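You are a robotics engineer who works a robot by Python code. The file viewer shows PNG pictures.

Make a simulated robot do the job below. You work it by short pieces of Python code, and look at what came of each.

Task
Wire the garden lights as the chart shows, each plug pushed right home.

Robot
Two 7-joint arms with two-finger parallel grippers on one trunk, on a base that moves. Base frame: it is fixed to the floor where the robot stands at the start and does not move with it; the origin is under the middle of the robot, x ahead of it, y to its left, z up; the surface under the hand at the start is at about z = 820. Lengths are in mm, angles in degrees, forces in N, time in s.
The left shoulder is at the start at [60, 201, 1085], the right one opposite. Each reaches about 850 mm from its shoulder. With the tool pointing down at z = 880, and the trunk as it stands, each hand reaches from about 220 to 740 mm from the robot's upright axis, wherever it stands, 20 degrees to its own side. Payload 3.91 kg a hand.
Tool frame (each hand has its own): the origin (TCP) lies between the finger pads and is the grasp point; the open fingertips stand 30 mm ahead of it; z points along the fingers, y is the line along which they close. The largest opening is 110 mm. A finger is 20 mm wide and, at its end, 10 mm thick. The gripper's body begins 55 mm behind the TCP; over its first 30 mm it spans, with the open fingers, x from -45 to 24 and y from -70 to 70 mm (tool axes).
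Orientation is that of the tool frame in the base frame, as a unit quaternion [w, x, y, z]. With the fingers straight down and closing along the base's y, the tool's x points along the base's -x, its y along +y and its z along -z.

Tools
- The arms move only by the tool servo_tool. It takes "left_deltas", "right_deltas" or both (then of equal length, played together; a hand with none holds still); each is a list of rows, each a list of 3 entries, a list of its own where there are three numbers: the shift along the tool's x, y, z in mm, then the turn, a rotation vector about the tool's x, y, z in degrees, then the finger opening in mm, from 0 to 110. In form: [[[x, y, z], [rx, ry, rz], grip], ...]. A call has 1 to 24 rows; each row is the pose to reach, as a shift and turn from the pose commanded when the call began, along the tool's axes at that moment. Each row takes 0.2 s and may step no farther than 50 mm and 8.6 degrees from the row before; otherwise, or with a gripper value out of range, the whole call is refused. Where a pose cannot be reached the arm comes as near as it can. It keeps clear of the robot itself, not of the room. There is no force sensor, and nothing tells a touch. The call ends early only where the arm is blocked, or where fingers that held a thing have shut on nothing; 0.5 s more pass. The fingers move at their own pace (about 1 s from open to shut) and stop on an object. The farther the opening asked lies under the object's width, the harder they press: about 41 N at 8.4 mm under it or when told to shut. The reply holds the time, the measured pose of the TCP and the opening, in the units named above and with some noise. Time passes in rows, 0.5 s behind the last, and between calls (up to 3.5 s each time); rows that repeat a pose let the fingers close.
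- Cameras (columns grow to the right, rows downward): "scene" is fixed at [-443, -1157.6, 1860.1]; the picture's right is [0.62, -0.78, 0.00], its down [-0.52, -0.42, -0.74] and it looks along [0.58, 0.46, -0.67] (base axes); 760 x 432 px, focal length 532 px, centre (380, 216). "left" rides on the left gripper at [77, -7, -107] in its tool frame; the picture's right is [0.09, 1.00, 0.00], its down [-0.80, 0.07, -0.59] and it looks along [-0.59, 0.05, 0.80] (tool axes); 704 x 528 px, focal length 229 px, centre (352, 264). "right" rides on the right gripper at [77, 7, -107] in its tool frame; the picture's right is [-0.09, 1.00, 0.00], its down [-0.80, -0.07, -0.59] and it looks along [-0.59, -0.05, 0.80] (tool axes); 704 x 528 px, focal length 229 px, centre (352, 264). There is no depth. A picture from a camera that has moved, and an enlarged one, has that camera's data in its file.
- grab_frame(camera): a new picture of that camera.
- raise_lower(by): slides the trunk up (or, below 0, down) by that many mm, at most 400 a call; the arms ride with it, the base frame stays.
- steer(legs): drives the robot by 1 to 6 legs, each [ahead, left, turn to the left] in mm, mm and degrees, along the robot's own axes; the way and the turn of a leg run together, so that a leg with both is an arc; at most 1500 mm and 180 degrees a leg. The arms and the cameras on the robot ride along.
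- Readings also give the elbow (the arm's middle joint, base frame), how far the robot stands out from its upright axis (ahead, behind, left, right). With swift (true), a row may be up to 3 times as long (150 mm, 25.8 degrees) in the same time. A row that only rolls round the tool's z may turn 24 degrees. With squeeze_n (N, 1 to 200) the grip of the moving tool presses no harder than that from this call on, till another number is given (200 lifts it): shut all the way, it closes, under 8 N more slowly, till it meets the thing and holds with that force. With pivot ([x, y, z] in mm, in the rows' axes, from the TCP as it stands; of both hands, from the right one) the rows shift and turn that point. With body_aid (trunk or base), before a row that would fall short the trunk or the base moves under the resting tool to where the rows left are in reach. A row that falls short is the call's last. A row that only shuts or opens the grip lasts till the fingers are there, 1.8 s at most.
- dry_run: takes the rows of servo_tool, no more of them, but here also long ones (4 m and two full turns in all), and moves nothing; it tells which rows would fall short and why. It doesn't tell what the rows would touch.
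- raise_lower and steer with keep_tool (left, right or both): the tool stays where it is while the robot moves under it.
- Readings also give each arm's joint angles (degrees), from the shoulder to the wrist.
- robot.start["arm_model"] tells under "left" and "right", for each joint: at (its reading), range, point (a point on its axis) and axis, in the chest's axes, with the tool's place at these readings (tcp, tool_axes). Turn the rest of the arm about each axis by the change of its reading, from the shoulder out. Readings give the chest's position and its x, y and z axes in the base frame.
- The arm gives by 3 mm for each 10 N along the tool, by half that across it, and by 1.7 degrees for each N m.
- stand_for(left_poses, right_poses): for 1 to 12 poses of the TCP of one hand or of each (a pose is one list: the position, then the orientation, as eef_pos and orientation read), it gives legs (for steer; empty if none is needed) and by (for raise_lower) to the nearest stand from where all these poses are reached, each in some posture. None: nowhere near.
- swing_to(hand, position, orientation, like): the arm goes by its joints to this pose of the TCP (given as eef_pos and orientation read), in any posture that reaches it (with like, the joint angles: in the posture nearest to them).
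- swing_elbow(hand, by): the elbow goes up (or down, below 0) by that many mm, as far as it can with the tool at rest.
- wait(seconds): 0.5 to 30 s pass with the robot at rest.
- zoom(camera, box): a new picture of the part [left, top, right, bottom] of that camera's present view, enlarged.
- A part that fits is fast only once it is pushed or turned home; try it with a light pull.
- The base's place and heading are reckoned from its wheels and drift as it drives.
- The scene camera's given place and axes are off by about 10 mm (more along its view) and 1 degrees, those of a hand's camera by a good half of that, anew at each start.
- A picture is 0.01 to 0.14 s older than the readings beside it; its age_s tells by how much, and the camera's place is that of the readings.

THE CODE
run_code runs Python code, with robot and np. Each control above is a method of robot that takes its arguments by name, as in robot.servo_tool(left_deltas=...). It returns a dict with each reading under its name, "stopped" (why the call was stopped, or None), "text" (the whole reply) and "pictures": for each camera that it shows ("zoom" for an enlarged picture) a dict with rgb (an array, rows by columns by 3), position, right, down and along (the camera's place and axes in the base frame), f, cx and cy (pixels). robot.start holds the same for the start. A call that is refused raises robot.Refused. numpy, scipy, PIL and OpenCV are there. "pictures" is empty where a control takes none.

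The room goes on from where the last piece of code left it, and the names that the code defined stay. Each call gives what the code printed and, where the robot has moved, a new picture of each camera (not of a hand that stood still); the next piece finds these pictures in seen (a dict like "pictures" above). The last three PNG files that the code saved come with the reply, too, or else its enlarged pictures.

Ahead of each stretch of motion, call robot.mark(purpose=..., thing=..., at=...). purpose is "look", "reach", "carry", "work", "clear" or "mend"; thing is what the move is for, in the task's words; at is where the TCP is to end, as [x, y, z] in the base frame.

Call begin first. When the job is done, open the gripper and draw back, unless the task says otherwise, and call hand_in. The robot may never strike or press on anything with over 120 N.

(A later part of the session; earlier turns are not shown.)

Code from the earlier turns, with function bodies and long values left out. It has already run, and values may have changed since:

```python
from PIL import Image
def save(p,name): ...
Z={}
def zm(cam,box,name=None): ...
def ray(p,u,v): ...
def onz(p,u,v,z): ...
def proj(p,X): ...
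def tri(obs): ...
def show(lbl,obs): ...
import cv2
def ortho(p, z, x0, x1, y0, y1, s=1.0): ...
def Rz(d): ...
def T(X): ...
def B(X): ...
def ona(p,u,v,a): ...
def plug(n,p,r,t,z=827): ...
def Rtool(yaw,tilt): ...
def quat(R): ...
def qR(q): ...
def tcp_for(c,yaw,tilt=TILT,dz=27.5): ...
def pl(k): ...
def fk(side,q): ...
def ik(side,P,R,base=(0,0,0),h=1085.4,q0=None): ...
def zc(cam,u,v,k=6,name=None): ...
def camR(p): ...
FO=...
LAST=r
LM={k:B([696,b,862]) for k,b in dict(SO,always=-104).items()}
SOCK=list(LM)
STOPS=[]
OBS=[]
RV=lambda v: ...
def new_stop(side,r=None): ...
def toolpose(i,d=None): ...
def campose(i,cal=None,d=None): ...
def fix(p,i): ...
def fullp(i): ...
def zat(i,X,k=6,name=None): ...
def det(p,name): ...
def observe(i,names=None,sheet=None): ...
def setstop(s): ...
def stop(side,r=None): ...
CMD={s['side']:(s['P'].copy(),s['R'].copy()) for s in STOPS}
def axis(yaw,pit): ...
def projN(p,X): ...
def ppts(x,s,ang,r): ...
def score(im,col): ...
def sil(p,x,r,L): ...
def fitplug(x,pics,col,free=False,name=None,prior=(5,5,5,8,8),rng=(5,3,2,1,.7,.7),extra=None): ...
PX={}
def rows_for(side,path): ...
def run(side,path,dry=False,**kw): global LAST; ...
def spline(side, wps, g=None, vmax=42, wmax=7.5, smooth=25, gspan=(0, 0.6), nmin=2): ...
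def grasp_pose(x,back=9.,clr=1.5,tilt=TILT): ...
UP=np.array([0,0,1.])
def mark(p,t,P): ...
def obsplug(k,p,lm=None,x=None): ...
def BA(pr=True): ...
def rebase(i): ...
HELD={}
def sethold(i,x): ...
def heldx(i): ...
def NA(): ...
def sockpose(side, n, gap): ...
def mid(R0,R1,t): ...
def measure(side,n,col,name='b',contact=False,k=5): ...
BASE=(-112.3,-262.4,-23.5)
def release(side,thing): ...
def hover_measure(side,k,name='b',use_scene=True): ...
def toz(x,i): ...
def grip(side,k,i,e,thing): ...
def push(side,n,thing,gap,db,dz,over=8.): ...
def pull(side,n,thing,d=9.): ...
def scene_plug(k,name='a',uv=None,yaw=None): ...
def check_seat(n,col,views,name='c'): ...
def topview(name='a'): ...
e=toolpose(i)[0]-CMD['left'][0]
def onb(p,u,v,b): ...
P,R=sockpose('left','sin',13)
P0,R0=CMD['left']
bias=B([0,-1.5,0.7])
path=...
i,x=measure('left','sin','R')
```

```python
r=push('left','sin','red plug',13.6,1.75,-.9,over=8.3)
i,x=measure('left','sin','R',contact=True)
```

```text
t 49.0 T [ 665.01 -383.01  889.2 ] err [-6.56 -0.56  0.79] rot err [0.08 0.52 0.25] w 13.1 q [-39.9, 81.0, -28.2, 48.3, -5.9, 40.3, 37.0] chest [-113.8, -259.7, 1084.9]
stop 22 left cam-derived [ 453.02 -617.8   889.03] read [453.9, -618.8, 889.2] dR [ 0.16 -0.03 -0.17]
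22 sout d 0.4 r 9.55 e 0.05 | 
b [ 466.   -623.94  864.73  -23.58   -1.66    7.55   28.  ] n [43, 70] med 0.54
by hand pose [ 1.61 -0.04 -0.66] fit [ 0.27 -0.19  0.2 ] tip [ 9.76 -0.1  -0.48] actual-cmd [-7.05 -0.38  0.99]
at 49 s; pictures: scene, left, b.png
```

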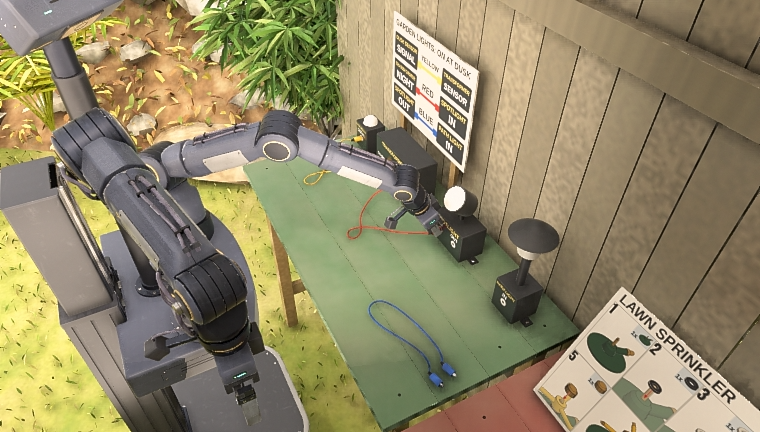

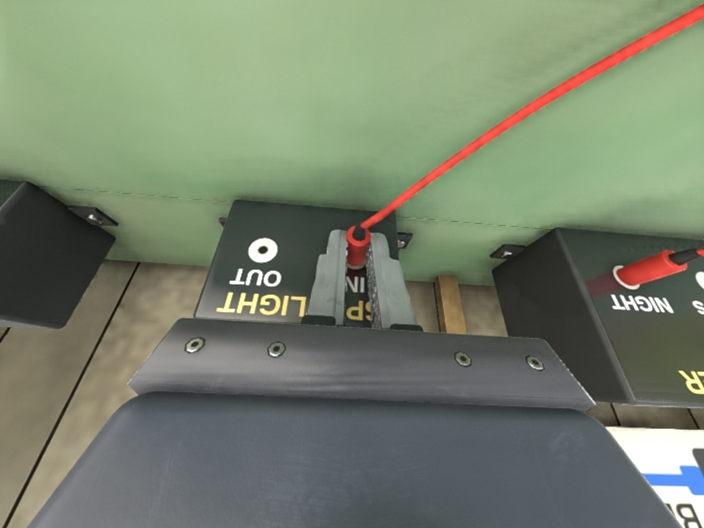

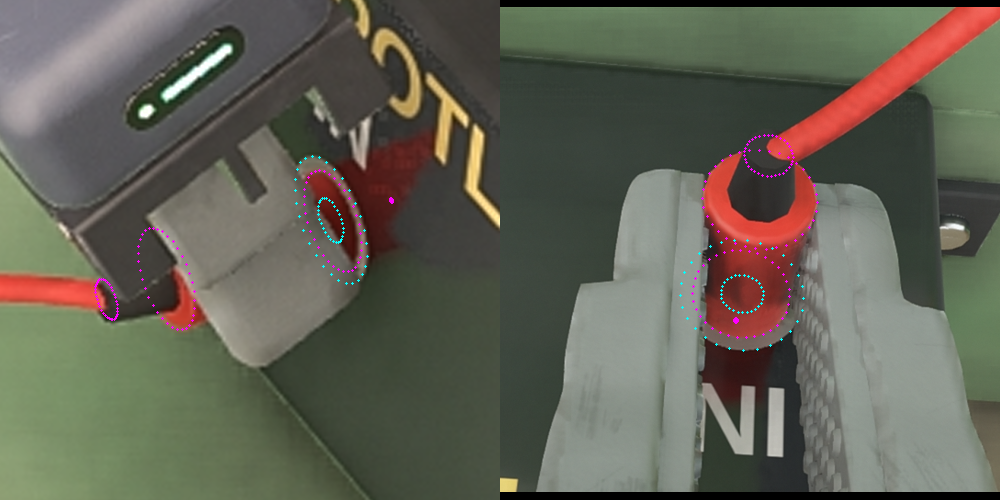

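```python
r=pull('left','sin','red plug',9.0)
i,x=measure('left','sin','R',contact=True)
scene_plug('B2',name=None);scene_plug('B1',name='a')
rs=[np.array(s['full']['position']) for s in STOPS if s['side']=='right']
print(T(CMD['right'][0]),T(LAST['right_eef_pos']))
P,R=grasp_pose(PX['B1'],back=9.5,clr=1.3)
pathR=spline('right',[(P+UP*95,R),(P+UP*28,R)],g=28,smooth=22);print(len(pathR))
run('right',pathR,dry=True)
q=LAST['right_joint angles']
for Pp,Rp,_ in pathR[::2]+[(P,R,0)]:
    q,e_,el,d=ik('right',Pp,Rp,BASE,q0=q);print(q.round(),round(e_,1),T(el).round(),round(d))
```

```text
t 49.7 T [ 664.71 -382.81  888.9 ] err [ 2.14 -0.37 -0.81] rot err [-0.09 -0.15  0.04] w 13.1 q [-40.6, 80.1, -28.5, 50.6, -6.1, 38.4, 37.5] chest [-111.2, -261.2, 1083.2]
stop 23 left cam-derived [ 453.41 -617.77  889.75] read [453.7, -618.5, 888.9] dR [ 0.01  0.09 -0.01]
23 sout d 0.4 r 9.52 e 0.05 | 
b [ 466.21 -623.98  864.46  -23.72   -0.7     7.55   28.  ] n [37, 70] med 0.54
by hand pose [ 1.61 -0.   -0.84] fit [ 0.46 -0.15 -0.08] tip [ 9.95 -0.12 -0.37] actual-cmd [ 1.7  -0.18 -0.63]
None [ 112.8  -868.3   827.08 -100.97    0.      7.35   23.67] n [122] med 0.17
[ 453.6  -748.94  827.08]
a [ 151.05 -876.01  827.08 -101.57    0.      7.4    24.05] n [124] med 0.21
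[ 491.71 -740.56  827.08]
[  69.43 -766.95 1150.68] [  72.84 -766.82 1151.6 ]
15
every row is in reach
[ 58. -26. -15. 107. -12.  78. -71.] 0.0 [ -14. -474. 1415.] 385
[ 60. -23.  -6. 114.  -9.  67. -50.] 0.0 [  -5. -483. 1417.] 357
[ 61. -18.   8. 118. -11.  53. -22.] 0.0 [  14. -511. 1419.] 334
[ 60.  -7.  21. 119. -27.  43.  17.] 0.0 [  42. -565. 1414.] 330
[129. -21.  90. 118. -10.  30.  28.] 25.5 [ 140. -505. 1415.] 334
[129. -47.  90. 117.  23.  28.  27.] 77.4 [ 219. -381. 1367.] 341
[129. -75.  90. 116.  55.  32.  24.] 117.6 [ 268. -276. 1256.] 345
[129. -84.  91. 117.  66.  33.  20.] 129.6 [ 274. -251. 1208.] 340
[129. -84.  95. 118.  67.  29.  21.] 140.2 [ 274. -251. 1208.] 336
at 50 s; pictures: scene, b.png, a.png
```

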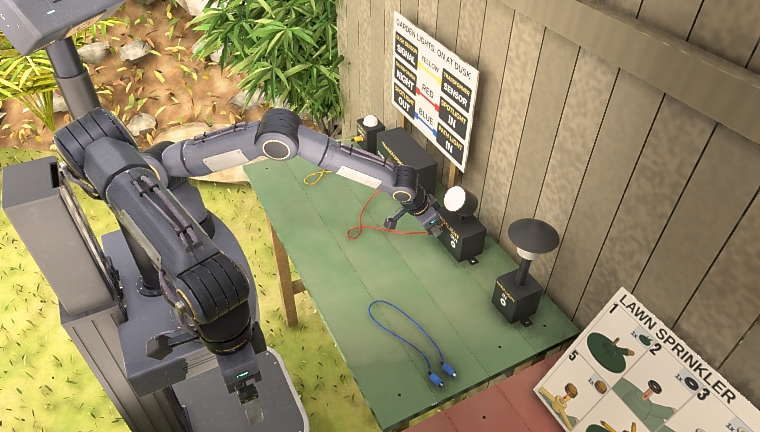

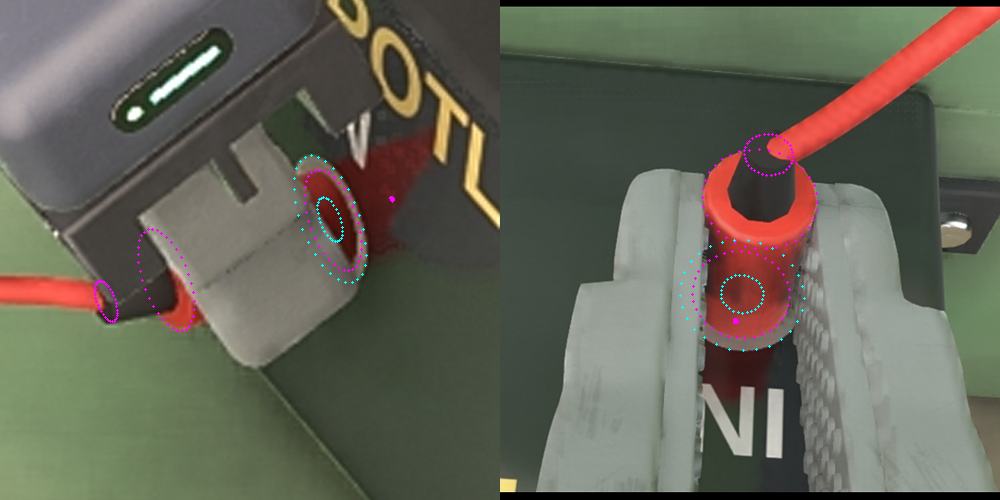

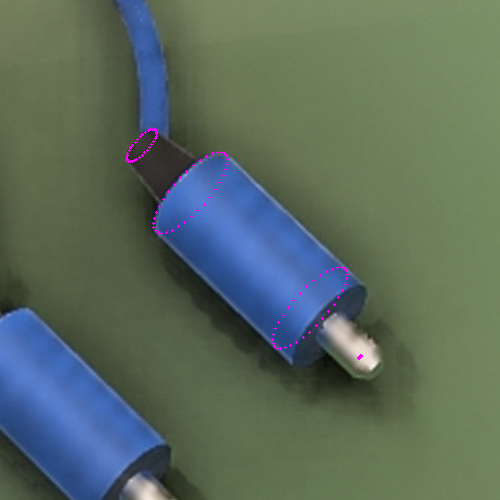

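```python
_score=score
def score(im,col):
    if col!='B': return _score(im,col)
    im=cv2.GaussianBlur(im.astype(np.float32),(0,0),.8);R,G_,B_=im[...,0],im[...,1],im[...,2]
    return np.clip((B_-(R+G_)/2)/(B_+20)/.36,0,1)
scene_plug('B2',name=None);scene_plug('B1',name='a')
P,R=grasp_pose(PX['B1'],back=9.5,clr=1.3)
pathR=spline('right',[(P+UP*95,R),(P+UP*28,R)],g=28,smooth=22)
HELD['right']=HELD['left']
P2,R2=grasp_pose(PX['B2'],back=9.5,clr=1.3);Po,Ro=sockpose('right','sout',-8);Pp,Rp=sockpose('right','pin',-8)
run('right',pathR+[(P,R,28),(P+UP*80,R,28),(Po,Ro,28),(P2+UP*80,R2,28),(P2,R2,28),(P2+UP*80,R2,28),(Pp,Rp,28)],dry=True);
```

```text
None [ 112.34 -869.6   827.08 -101.27    0.      7.7    26.6 ] n [122] med 0.24
[ 453.71 -750.32  827.08]
a [ 150.55 -877.36  827.08 -101.15    0.      7.65   26.93] n [125] med 0.27
[ 491.81 -742.    827.08]
right hand would fall short: row 18 (row 18: the arm would meet the other arm; short by 32.0 mm and 7.0 degrees; another posture of the arm reaches the last pose; with body_aid the robot looks for a place from which the rows are in reach)
at 50 s; pictures: scene, a.png
```

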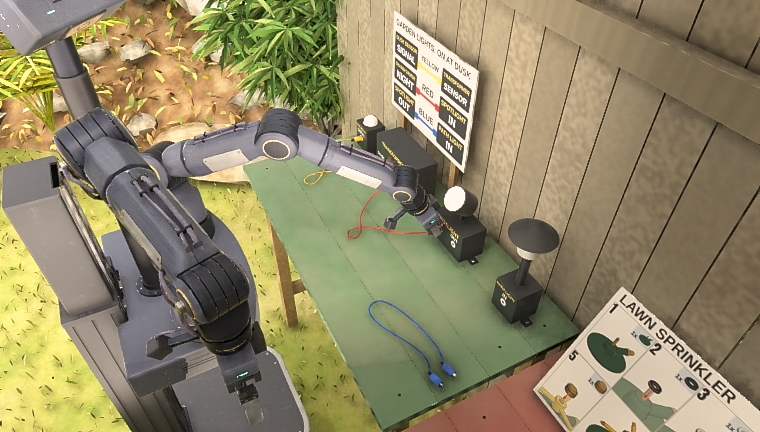

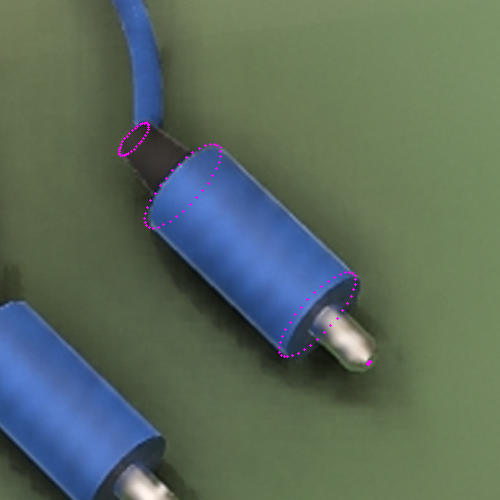

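```python
release('left','red plug')
P0,R0=CMD['left'];PK=B([490,-160,1030])
mark('clear','red plug',PK)
r=run('left',spline('left',[(P0-R0[:,2]*55,R0),(PK,R0)],smooth=15))
mark('reach','blue plug',P)
r=run('right',pathR)
iL2=stop('left');observe(iL2,['always','sout','pin','w2','w3','w4','w5'],sheet='a')
i,e=hover_measure('right','B1')
Pt,Rt=toolpose(i);p=zat(i,Pt+Rt@[0,0,30],5,'rf28')
print(projN(p,[Pt+Rt@[x,y*(r['right_gripper_width']/2+.7),30] for y in(-1,1) for x in (9.8,-9.8)]))
```

```text
t 50.7 T [ 663.25 -382.47  889.  ] err [ 0.68 -0.03 -0.71] rot err [-0.01 -0.13  0.18] w 28.2 q [-40.7, 80.1, -28.6, 50.7, -6.1, 38.4, 37.5] chest [-111.6, -260.9, 1083.3]
t 53.3 T [ 488.67 -160.12 1029.  ] err [-1.33 -0.12 -1.  ] rot err [-0.09 -0.15  0.04] w 28.2 q [-53.1, 28.5, -41.9, 112.5, -17.7, 24.0, 28.1] chest [-111.5, -259.5, 1084.9]
t 57.4 T [ 488.65 -728.78  881.3 ] err [ 0.08 -1.18  1.24] rot err [ 0.08 -0.09 -0.03] w 28.3 q [38.2, 42.3, 24.9, 97.1, -85.2, 55.6, 115.9] chest [-109.7, -260.1, 1085.0]
stop 24 left cam-derived [ 383.61 -344.28 1028.2 ] read [383.4, -344.4, 1029.3] dR [ 0.08 -0.09 -0.04]
24 sout d 0.3 r 9.55 e 0.09 | 24 pin d 0.7 r 9.43 e 0.09 | 24 w5 d 1.1 r 3.47 e 0.16 | 
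stop 25 right cam-derived [ 153.12 -862.96  881.05] read [153.0, -864.0, 881.3] dR [ 0.03  0.1  -0.04]
25 w1 d 1.1 r 3.63 e 0.08 | 25 w2 d 0.2 r 3.59 e 0.10 | 
None [ 149.9  -882.17  823.76 -101.39    0.03    7.55   28.  ] n [118] med 0.31
None [ 150.66 -877.5   826.83 -101.15    0.      7.55   28.  ] n [120] med 0.51
{'left': array([ 1.05, -3.4 ,  7.47,  0.03,  0.31, -0.13]), 'right': array([  4.86,   4.33, -10.46,   0.48,   0.17,   0.62]), 'scene': array([-8.2 , -2.15,  8.65, -0.37, -0.2 ,  0.29])}
{'zt': 819.42, 'zs': 864.53, 'a': 692.22, 'yaw': -0.03} last d [-0.24  0.28  0.15 -0.01 -0.01  0.02]
rms 0.16 [(('scene', 'w6'), 0.5), (('scene', 'B1_25'), 0.5), ((25, 'B1_25'), 0.4)]
b [ 149.66 -881.88  823.94 -101.45    0.      7.55   28.  ] n [119] med 0.35
actual-cmd [-0.41 -0.52  1.26]
[[240.91 212.43]
 [261.9  328.05]
 [449.28 194.19]
 [456.55 312.35]]
at 57 s; pictures: scene, right, left, a.png, b.png, rf28.png
```

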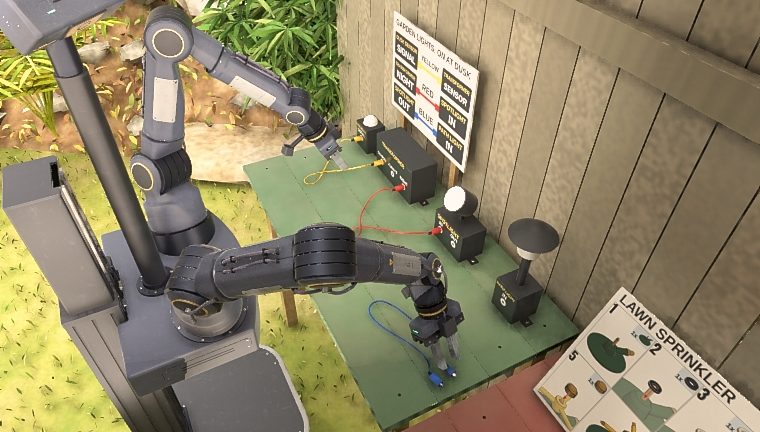

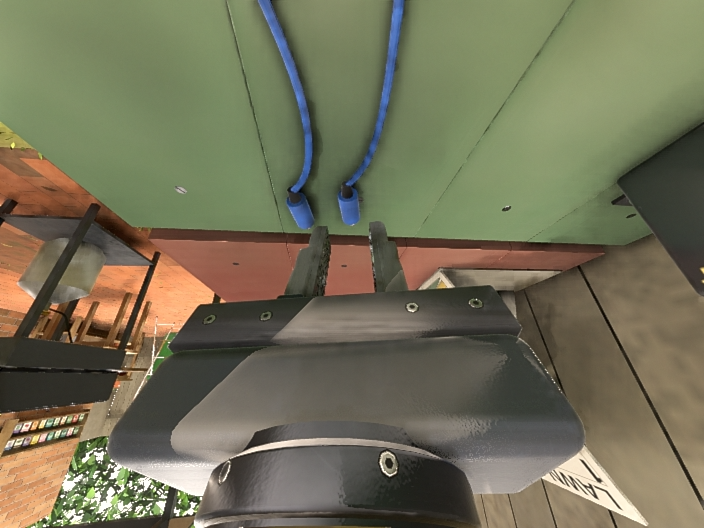

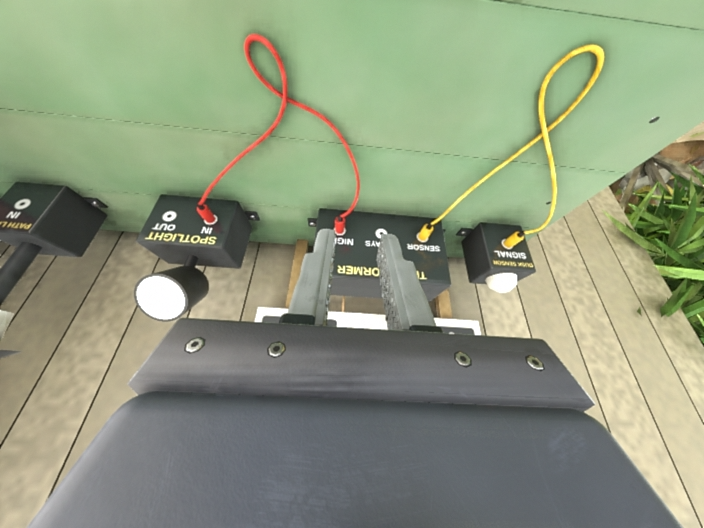

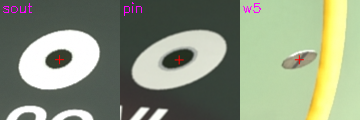

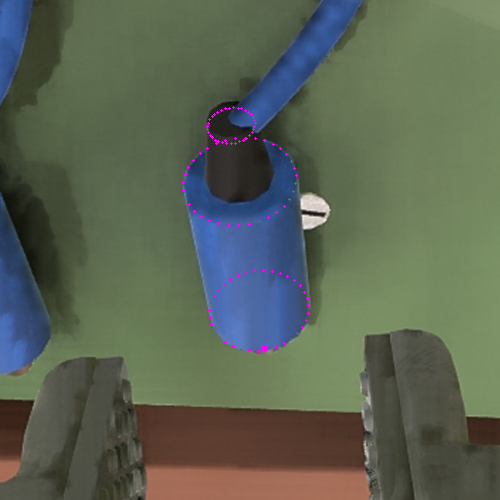

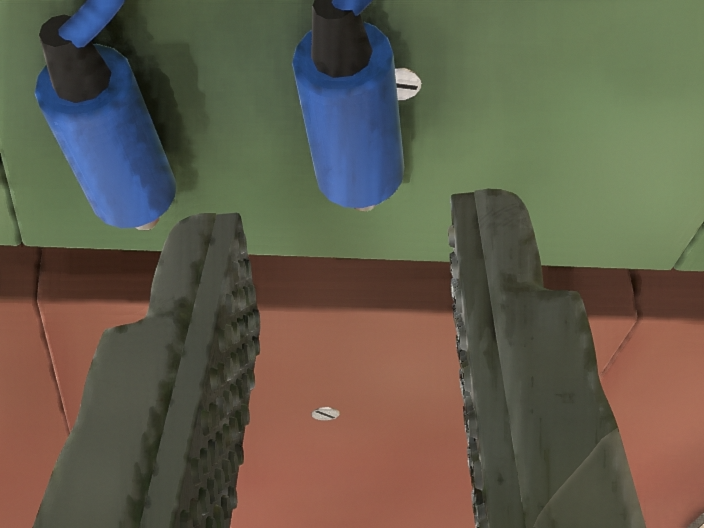

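```python
FO['right']+=[('rf28',(9.8,-14.85,30),(240,213)),('rf28',(-9.8,-14.85,30),(260,328)),('rf28',(9.8,14.85,30),(451,194))]
FOB={s:[(np.array(X,float),(np.array(uv)-[Z[n]['cx'],Z[n]['cy']])/Z[n]['f']) for n,X,uv in FO[s]] for s in FO}
check_seat('sin','R',['scene',iL2])
i,x=grip('right','B1',i,e,'blue plug')
```

```text
c [ 466.19 -623.89  864.46  -24.05    0.22    7.55   28.  ] n [118, 118] med 0.31
sin seat [ 0.14 -0.03  0.03]
[ 150.6  -878.44  826.92 -101.45    0.  ] [ 150.67 -878.09  827.15]
t 59.2 T [ 491.18 -728.32  852.8 ] err [ 1.64 -0.29  2.05] rot err [0.02 0.03 0.15] w 13.1 q [37.7, 45.9, 22.9, 96.2, -88.2, 53.9, 118.7] chest [-109.7, -260.2, 1085.0]
stop 26 right cam-derived [ 154.85 -863.05  855.11] read [155.5, -864.6, 852.8] dR [0.07 0.04 0.14]

b [ 151.22 -881.06  824.97 -100.8    -0.01    7.55   28.  ] n [85] med 0.58
[ 152.07 -878.04  826.98 -100.8     0.  ]
held (array([-0.5 ,  0.1 , 29.95]), array([-0.88,  0.01,  0.47])) tilt 27.94
at 59 s; pictures: scene, right, c.png, b.png
```

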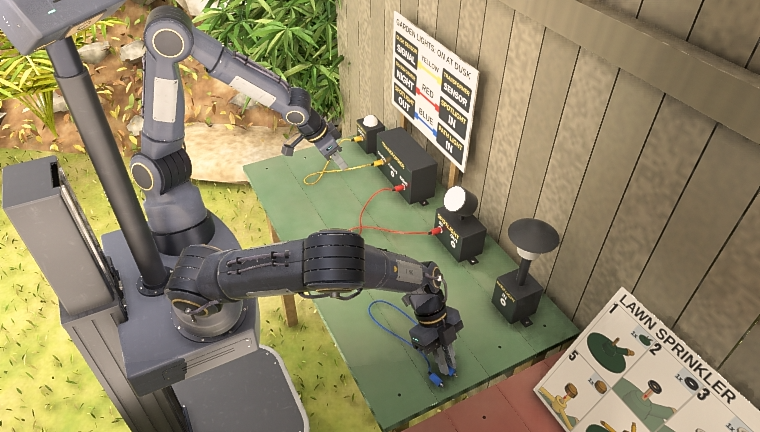

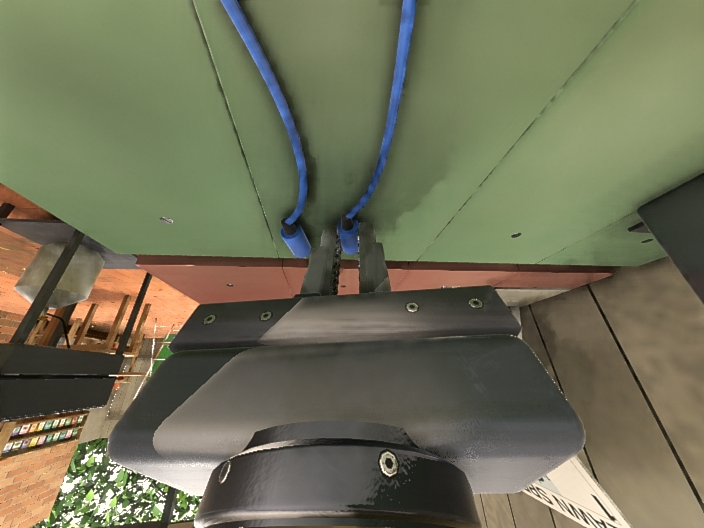

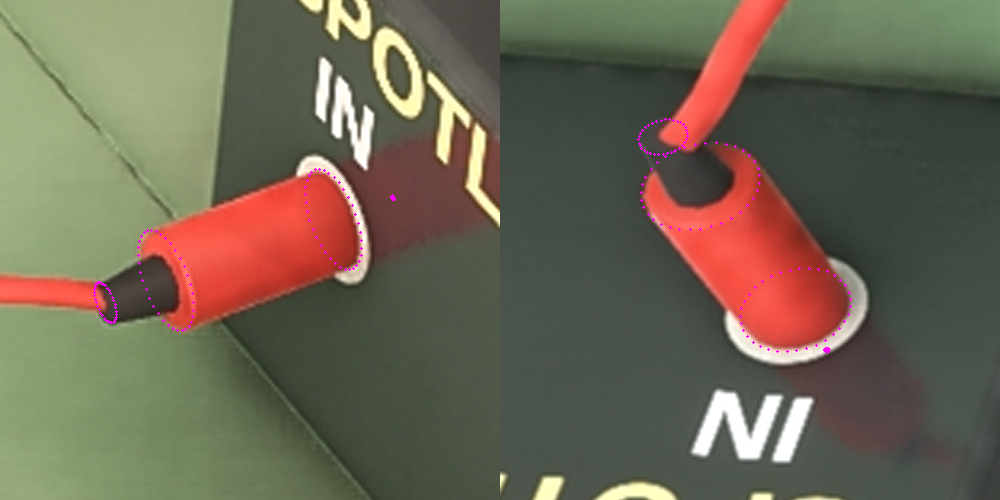

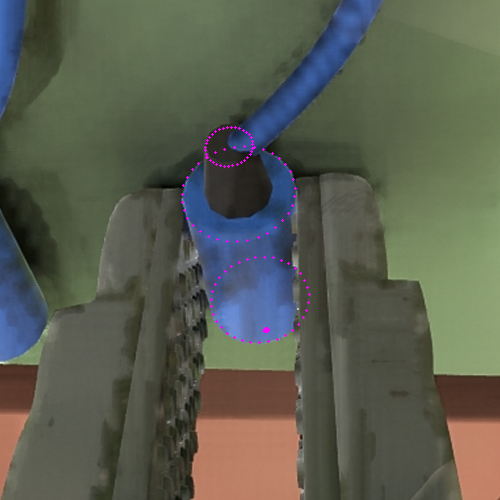

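```python
observe(i,['w1','w2']);BA(False)
x=toz(fitplug(x,[zat(i,x[:3],4)],'B',prior=(3,3,1,3,.5)),i);x[4]=0;sethold(i,x)
P,R=sockpose('right','sout',14)
P0,R0=CMD['right'];bias=B([-.5,0.3,-1.0])
path=spline('right',[(P0+UP*55,R0),(B([520,-620,985]),mid(R0,R,.45)),(B([590,-460,930]),R),(P-NA()*25+UP*3+bias,R),(P+bias,R)],smooth=16,vmax=40);print(len(path))
d=run('right',path,dry=True)
if 'every row' in d['text']:
    mark('carry','blue plug',sockpose('right','sout',0)[0])
    r=run('right',path)
def measure2(n,name='b',contact=False):
    side='right';i=stop(side)
    if contact: STOPS[i]['cmd']=None
    observe(i,['always','sout','pin','w2','w3']);BA(False)
    x0=heldx(i);pics=[zat('scene',x0[:3]),zat(i,x0[:3],5)]
    ang=np.linspace(0,2*np.pi,30);ex=np.array([LM[n]+B([0,r*np.cos(a),r*np.sin(a)]) for r in(3.3,9.6) for a in ang])
    x=fitplug(x0,pics,'B',name=name,prior=(1,1,1,1,1),extra=ex)
    print('by hand pose',T(x0[:3]-LM[n])+[14,0,0],'fit',T(x[:3]-LM[n])+[14,0,0],'tip',T(x[:3]+axis(*x[3:])*23.5-LM[n]),'actual-cmd',T(toolpose(i)[0]-CMD[side][0]))
    p=zat(iL2,LM[n]-NA()*15,6);im=cv2.resize(p['rgb'][132:396,176:528],None,fx=3,fy=3,interpolation=cv2.INTER_CUBIC)
    for pts,c in [(ex,(0,255,255)),(np.r_[ppts(x0,np.full(30,14),ang,7.5),ppts(x0,np.full(30,-14),ang,7.5),ppts(x0,np.full(30,20.5),ang,2.6)],(255,0,255))]:
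        for u in (projN(p,pts)-[176,132])*3: cv2.circle(im,(int(u[0]),int(u[1])),1,c,-1)
    Image.fromarray(im).save('c.png');Z['lastpics']=pics+[p]
    return i,x
i,x=measure2('sout')
```

```text
26 w1 d 1.1 r 3.67 e 0.09 | 26 w2 d 0.9 r 3.62 e 0.12 | 
None [ 150.96 -881.48  825.16 -101.03    0.06    7.55   28.  ] n [82] med 0.4
held (array([-0.91,  0.04, 30.66]), array([-0.88,  0.  ,  0.47])) tilt 27.95
16
every row is in reach
t 62.7 T [ 647.79 -446.78  891.3 ] err [-0.74 -0.33  1.22] rot err [-0.28 -0.01  0.1 ] w 13.1 q [19.0, 59.8, 37.3, 82.6, -87.2, 45.2, 56.9] chest [-109.3, -260.4, 1085.8]
stop 27 right cam-derived [ 413.57 -668.03  892.09] read [412.4, -670.2, 891.3] dR [ 0.12 -0.04  0.06]
27 pin d 1.6 r 9.56 e 0.06 | 
b [ 427.08 -675.61  865.92  -23.     -1.14    7.55   28.  ] n [48, 79] med 0.64
by hand pose [-14.55   0.68   1.22] fit [-14.74   0.91   1.57] tip [-5.25  1.23  1.1 ] actual-cmd [-0.13  0.48  2.15]
at 63 s; pictures: scene, right, b.png, c.png
```

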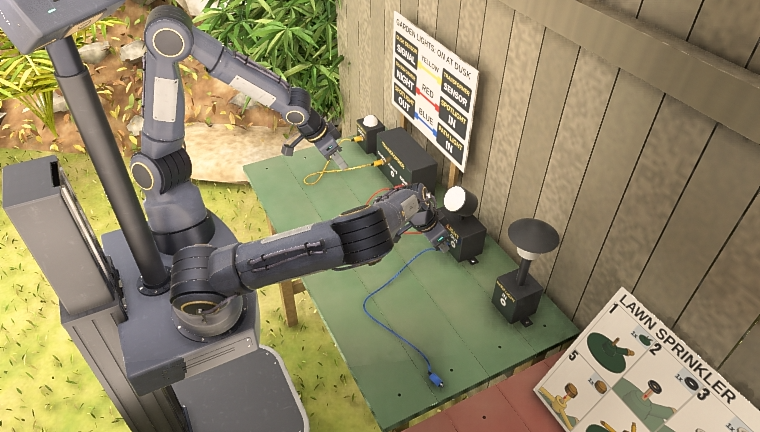

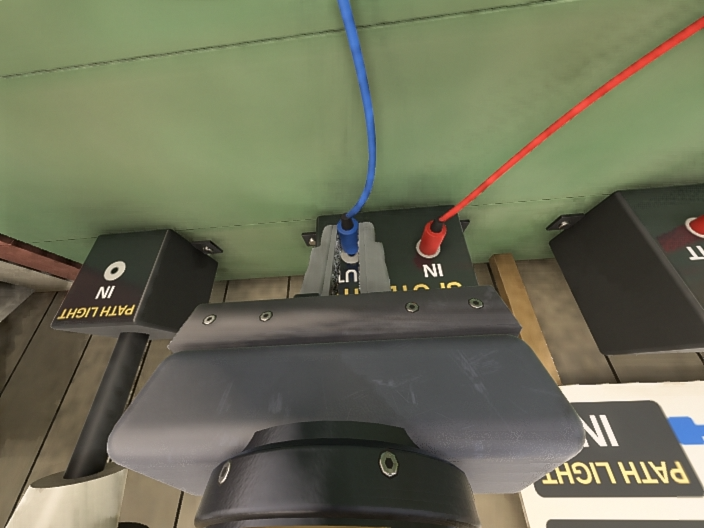

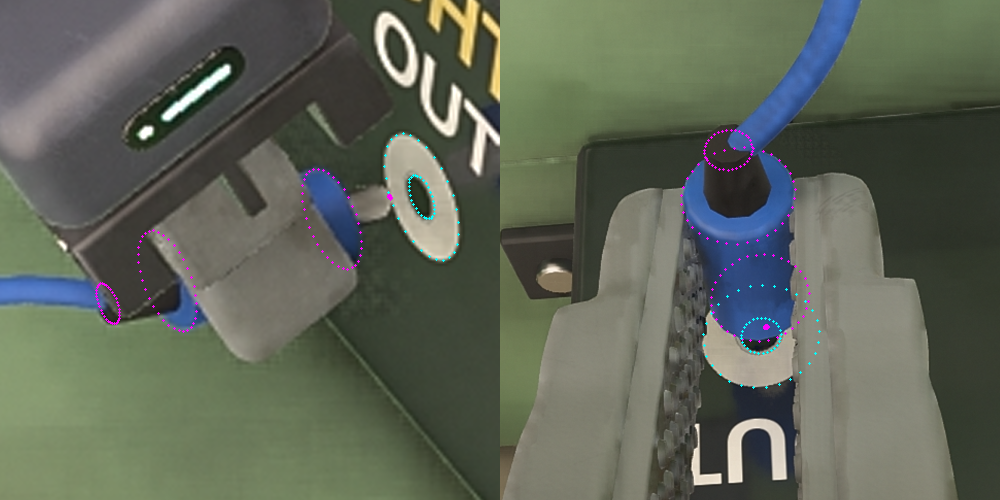

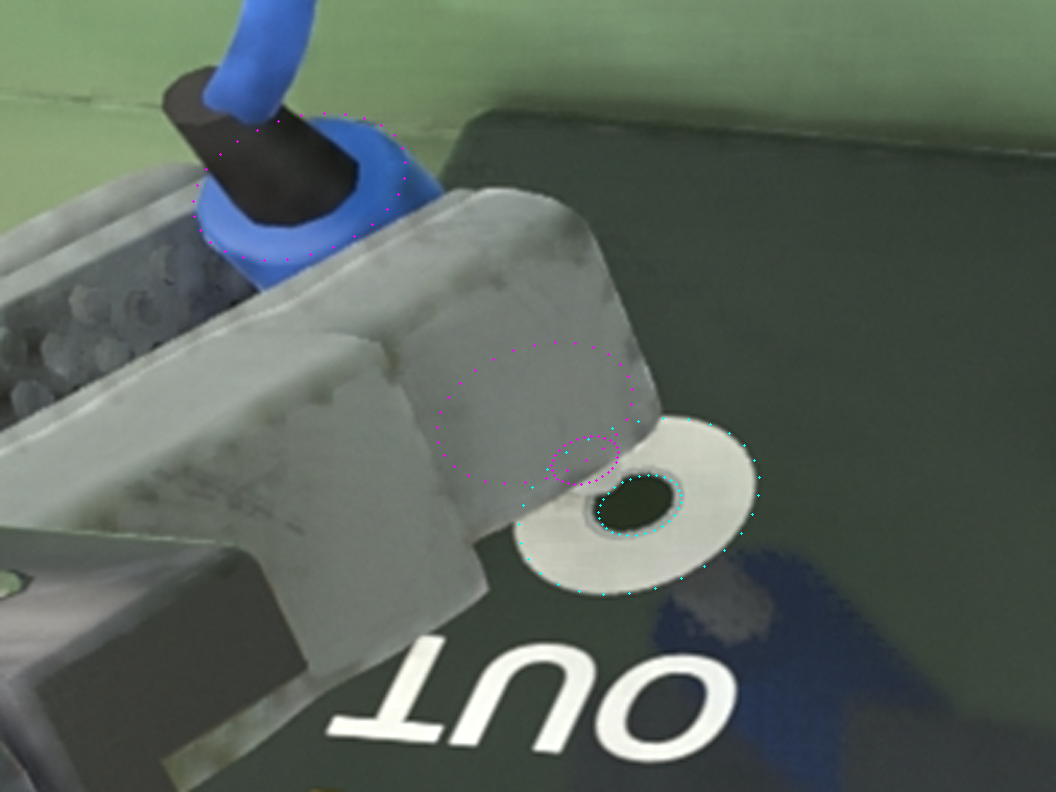

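```python
r=push('right','sout','blue plug',14.8,-.8,-1.2,over=8.2)
i,x=measure2('sout',contact=True)
```

```text
t 64.2 T [ 664.02 -446.18  891.9 ] err [-7.51  1.07  4.32] rot err [-0.39  1.04  0.12] w 13.0 q [18.5, 62.8, 39.0, 76.5, -84.6, 47.9, 51.4] chest [-113.9, -259.7, 1084.4]
stop 28 right cam-derived [ 427.14 -675.52  890.19] read [427.5, -676.2, 891.9] dR [-0.03  0.06 -0.04]
28 pin d 1.1 r 9.49 e 0.06 | 
b [ 440.39 -681.96  864.31  -23.33   -1.48    7.55   28.  ] n [43, 77] med 0.51
by hand pose [-0.03  0.32  0.02] fit [-0.03  0.43 -0.03] tip [ 9.46  0.63 -0.64] actual-cmd [-8.07  1.04  3.71]
at 64 s; pictures: scene, right, b.png, c.png
```

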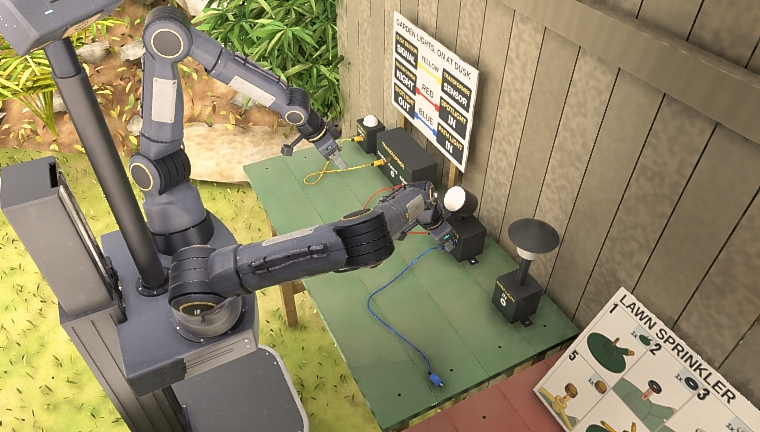

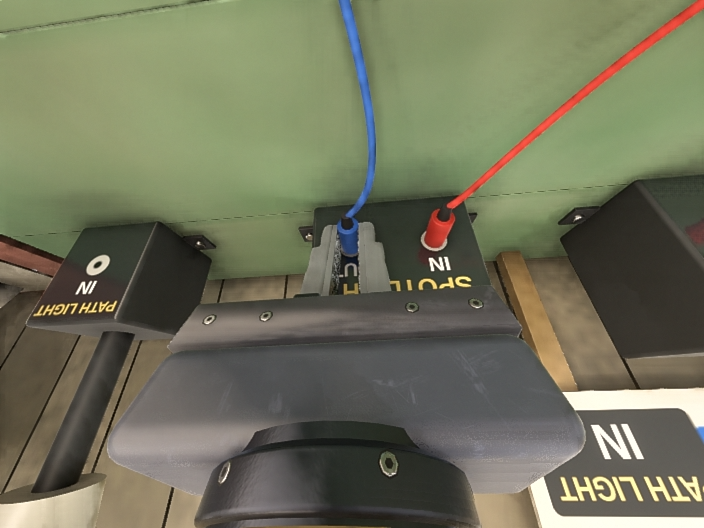

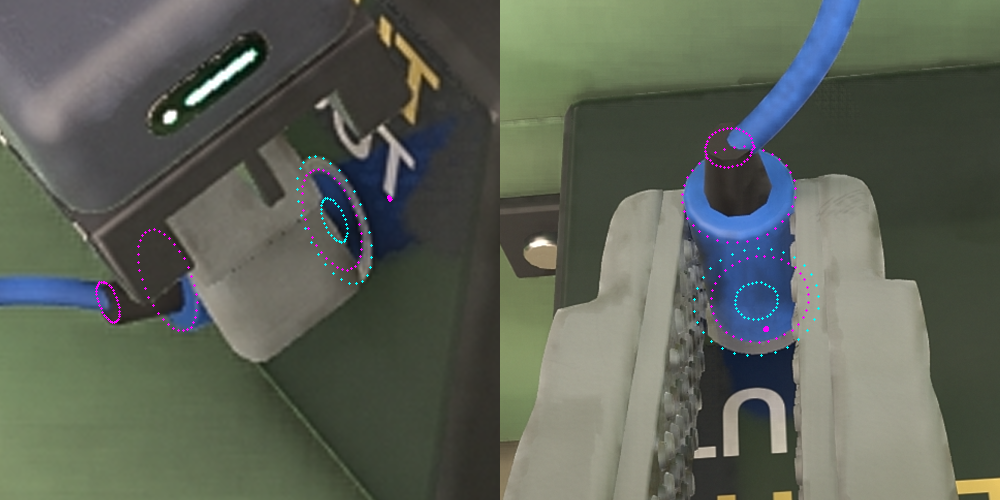

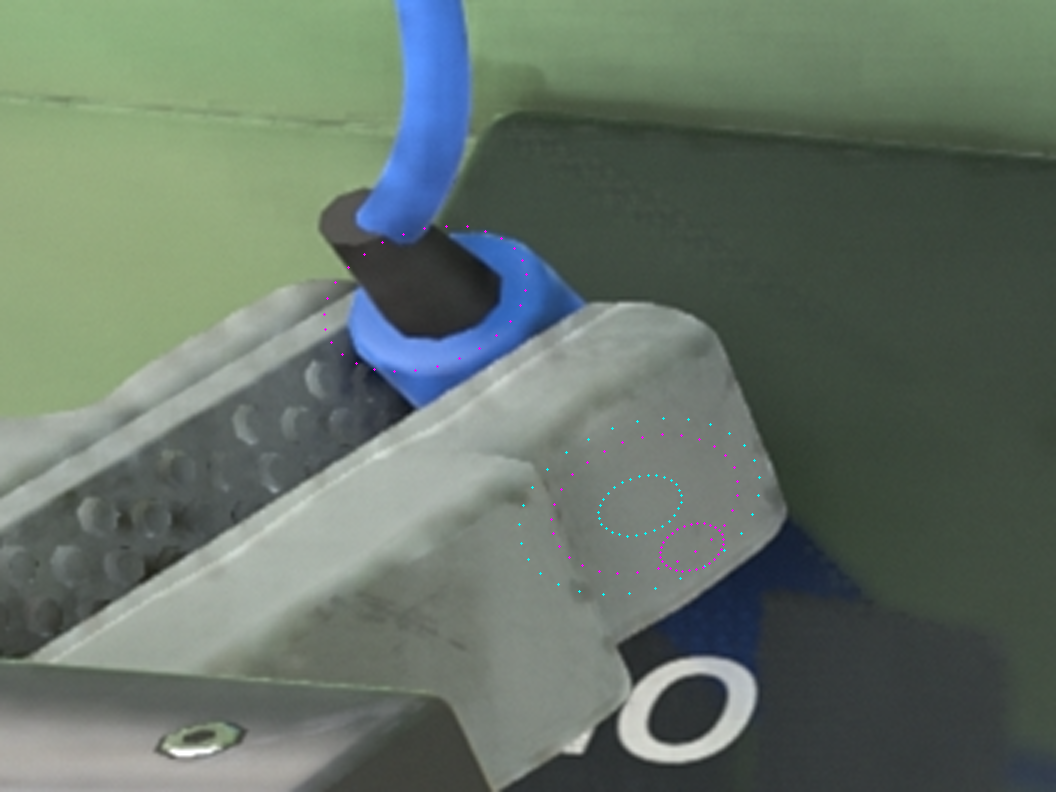

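```python
r=pull('right','sout','blue plug',9.5)
i,x=measure2('sout',contact=True)
scene_plug('B2',name='a')
```

```text
t 65.0 T [ 663.54 -446.07  891.5 ] err [1.51 1.18 2.62] rot err [-0.27  0.1  -0.02] w 13.0 q [18.7, 61.9, 38.3, 78.3, -86.0, 46.6, 53.6] chest [-109.3, -261.8, 1084.5]
stop 29 right cam-derived [ 427.3  -673.74  891.3 ] read [427.1, -675.9, 891.5] dR [-0.04  0.07  0.02]
29 pin d 1.3 r 9.55 e 0.06 | 
b [ 440.82 -681.26  864.56  -23.52   -0.28    7.55   28.  ] n [44, 77] med 0.47
by hand pose [-0.28  1.18  0.52] fit [0.04 1.22 0.24] tip [9.54 1.34 0.12] actual-cmd [0.78 1.9  2.66]
a [ 112.8  -869.92  826.91 -101.16    0.      7.64   26.47] n [122] med 0.23
[ 454.26 -750.42  826.91]
at 65 s; pictures: scene, b.png, c.png, a.png
```

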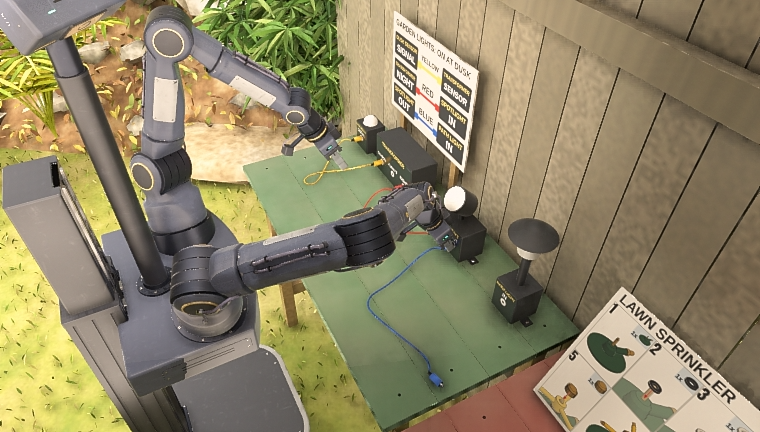

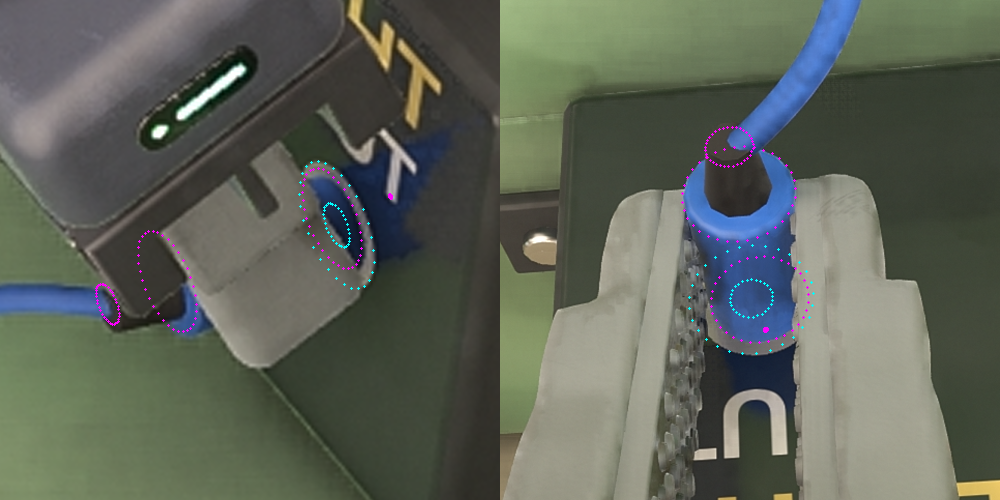

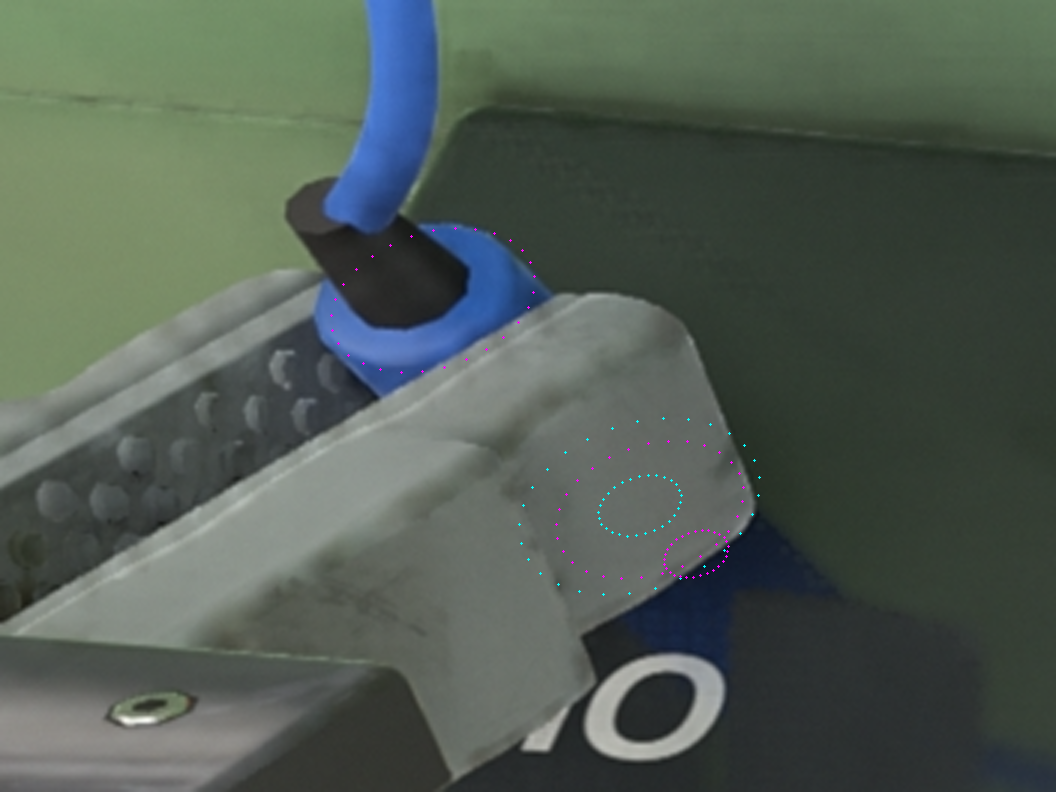

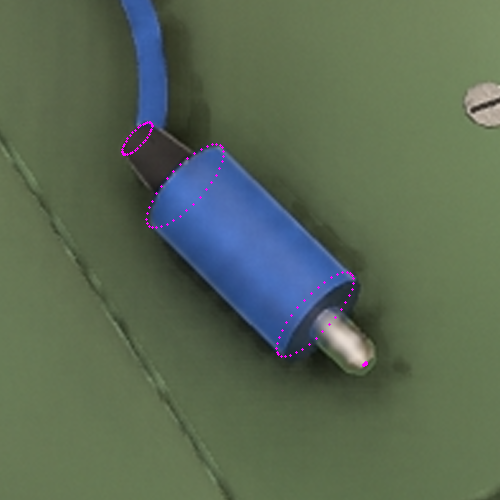

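```python
PX['B2'][:3]+=0.7*axis(PX['B2'][3],0)
release('right','blue plug')
P0,R0=CMD['right'];P,R=grasp_pose(PX['B2'],back=9.5,clr=1.3)
path=spline('right',[(P0-R0[:,2]*55,R0),(P+UP*72,R),(P+UP*18,R)],smooth=15);print(len(path))
mark('reach','blue plug',P)
r=run('right',path)
iL2=stop('left');observe(iL2,['pin','w5'])
i,e=hover_measure('right','B2',use_scene=False)
check_seat('sout','B',['scene',iL2])
```

```text
t 65.7 T [ 664.42 -446.33  890.2 ] err [2.39 0.92 1.32] rot err [ 0.15 -0.18 -0.05] w 27.9 q [18.8, 62.0, 38.5, 78.2, -85.9, 46.2, 53.4] chest [-109.1, -261.7, 1084.5]
16
t 69.3 T [ 452.48 -736.98  871.9 ] err [ 1.3  -0.27  2.01] rot err [-0.01  0.17 -0.25] w 27.9 q [41.4, 39.8, 23.7, 104.0, -89.4, 52.2, 120.3] chest [-111.2, -261.5, 1085.8]
stop 30 left cam-derived [ 383.51 -343.83 1027.48] read [382.5, -344.0, 1028.1] dR [ 0.04 -0.12  0.05]
30 pin d 1.3 r 9.48 e 0.09 | 30 w5 d 0.9 r 3.38 e 0.12 | 
stop 31 right cam-derived [ 116.67 -856.45  873.21] read [116.6, -856.9, 871.9] dR [-0.21 -0.07  0.17]
31 w1 d 1.4 r 3.68 e 0.08 | 31 w2 d 1.7 r 3.63 e 0.10 | 
None [ 111.74 -875.05  824.71 -101.23    0.02    7.55   28.  ] n [119] med 0.28
{'left': array([ 1.03, -3.41,  7.49,  0.03,  0.31, -0.14]), 'right': array([  4.83,   4.47, -10.44,   0.53,   0.17,   0.61]), 'scene': array([-7.62, -2.25,  8.67, -0.37, -0.18,  0.3 ])}
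{'zt': 819.44, 'zs': 864.45, 'a': 692.25, 'yaw': -0.02} last d [-0.15  0.65 -0.56  0.   -0.03 -0.  ]
rms 0.17 [(('scene', 'B1_25'), 0.6), ((25, 'B1_25'), 0.6), (('scene', 'w6'), 0.5)]
b [ 111.6  -874.39  824.13 -101.42    0.      7.55   28.  ] n [119] med 0.32
actual-cmd [0.84 0.48 2.1 ]
c [ 440.18 -682.08  864.31  -25.1     0.16    7.55   28.  ] n [118, 119] med 0.55
sout seat [-0.24  0.24 -0.02]
at 69 s; pictures: scene, right, b.png, c.png
```

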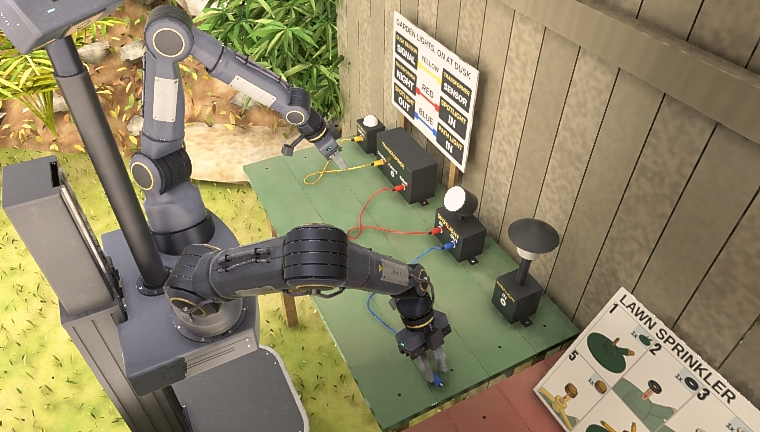

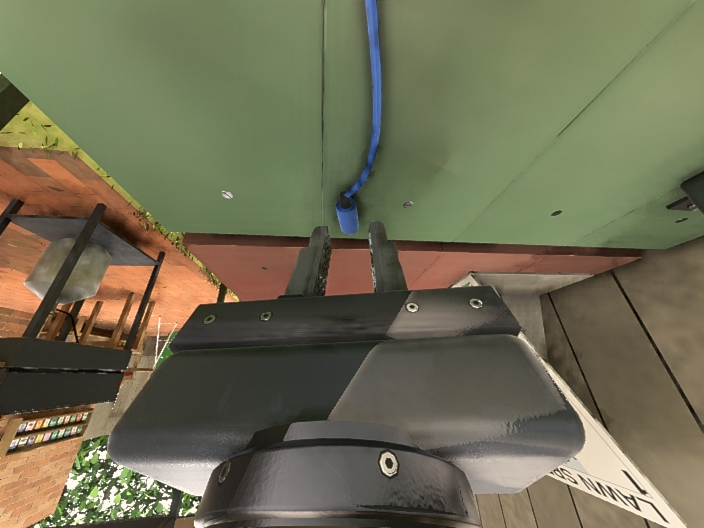

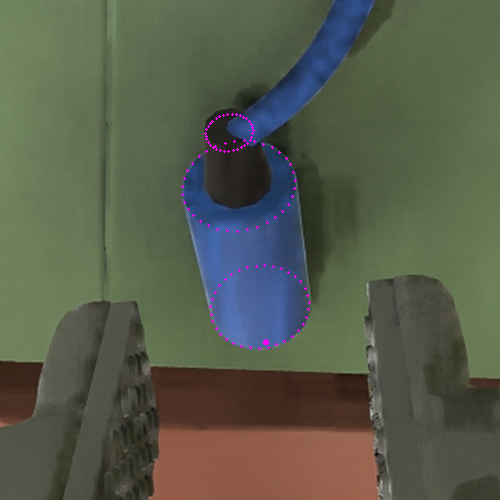

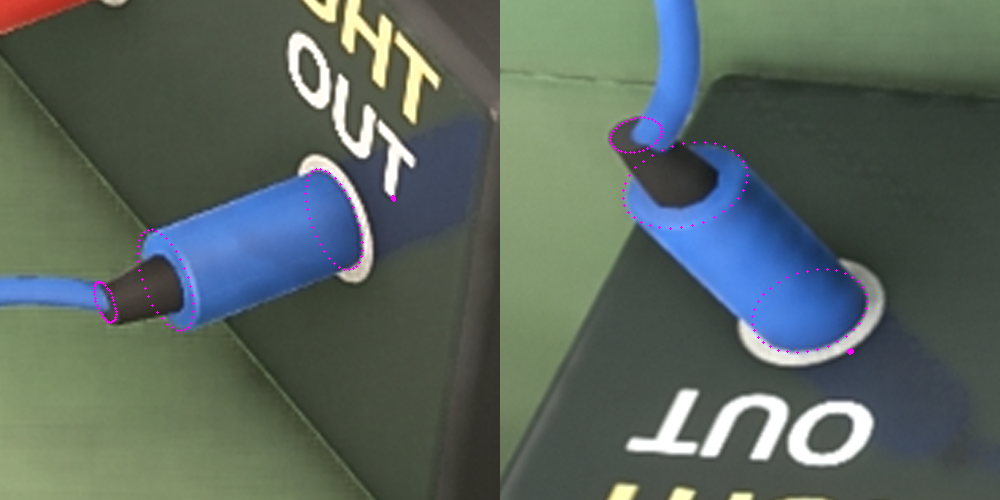

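```python
i,x=grip('right','B2',i,e+UP*.4,'blue plug')
observe(i,['w1','w2']);BA(False)
x=toz(fitplug(x,[zat(i,x[:3],4)],'B',prior=(3,3,1,3,.5)),i);x[4]=0;sethold(i,x)
P,R=sockpose('right','pin',0)
print('wrist',T(P-R[:,2]*205),'flange front',T(P+R@[-45,0,-160]))
```

```text
[ 112.63 -870.86  826.94 -101.42    0.  ] [ 112.64 -870.87  826.94]
t 70.8 T [ 451.98 -738.07  851.  ] err [ 1.5  -0.65  1.48] rot err [-0.01  0.17  0.01] w 13.6 q [41.3, 42.5, 22.1, 103.4, -92.4, 51.0, 122.9] chest [-111.2, -261.5, 1085.8]
stop 32 right cam-derived [ 116.26 -856.84  851.64] read [115.7, -857.7, 851.0] dR [-0.09  0.02  0.16]

b [ 112.26 -873.11  825.79 -100.95    0.02    7.55   28.  ] n [82] med 0.39
[ 112.77 -871.34  826.94 -100.95    0.  ]
held (array([-1.47,  0.1 , 28.4 ]), array([-0.88,  0.01,  0.47])) tilt 28.02
32 w1 d 0.5 r 3.72 e 0.09 | 32 w2 d 0.3 r 3.62 e 0.09 | 
None [ 112.31 -873.6   825.38 -100.95    0.06    7.55   28.  ] n [85] med 0.56
held (array([-1.44,  0.14, 28.32]), array([-0.88,  0.01,  0.47])) tilt 28.02
wrist [ 567.27 -664.93 1069.61] flange front [ 628.14 -664.94 1051.03]
at 71 s; pictures: scene, right, b.png
```

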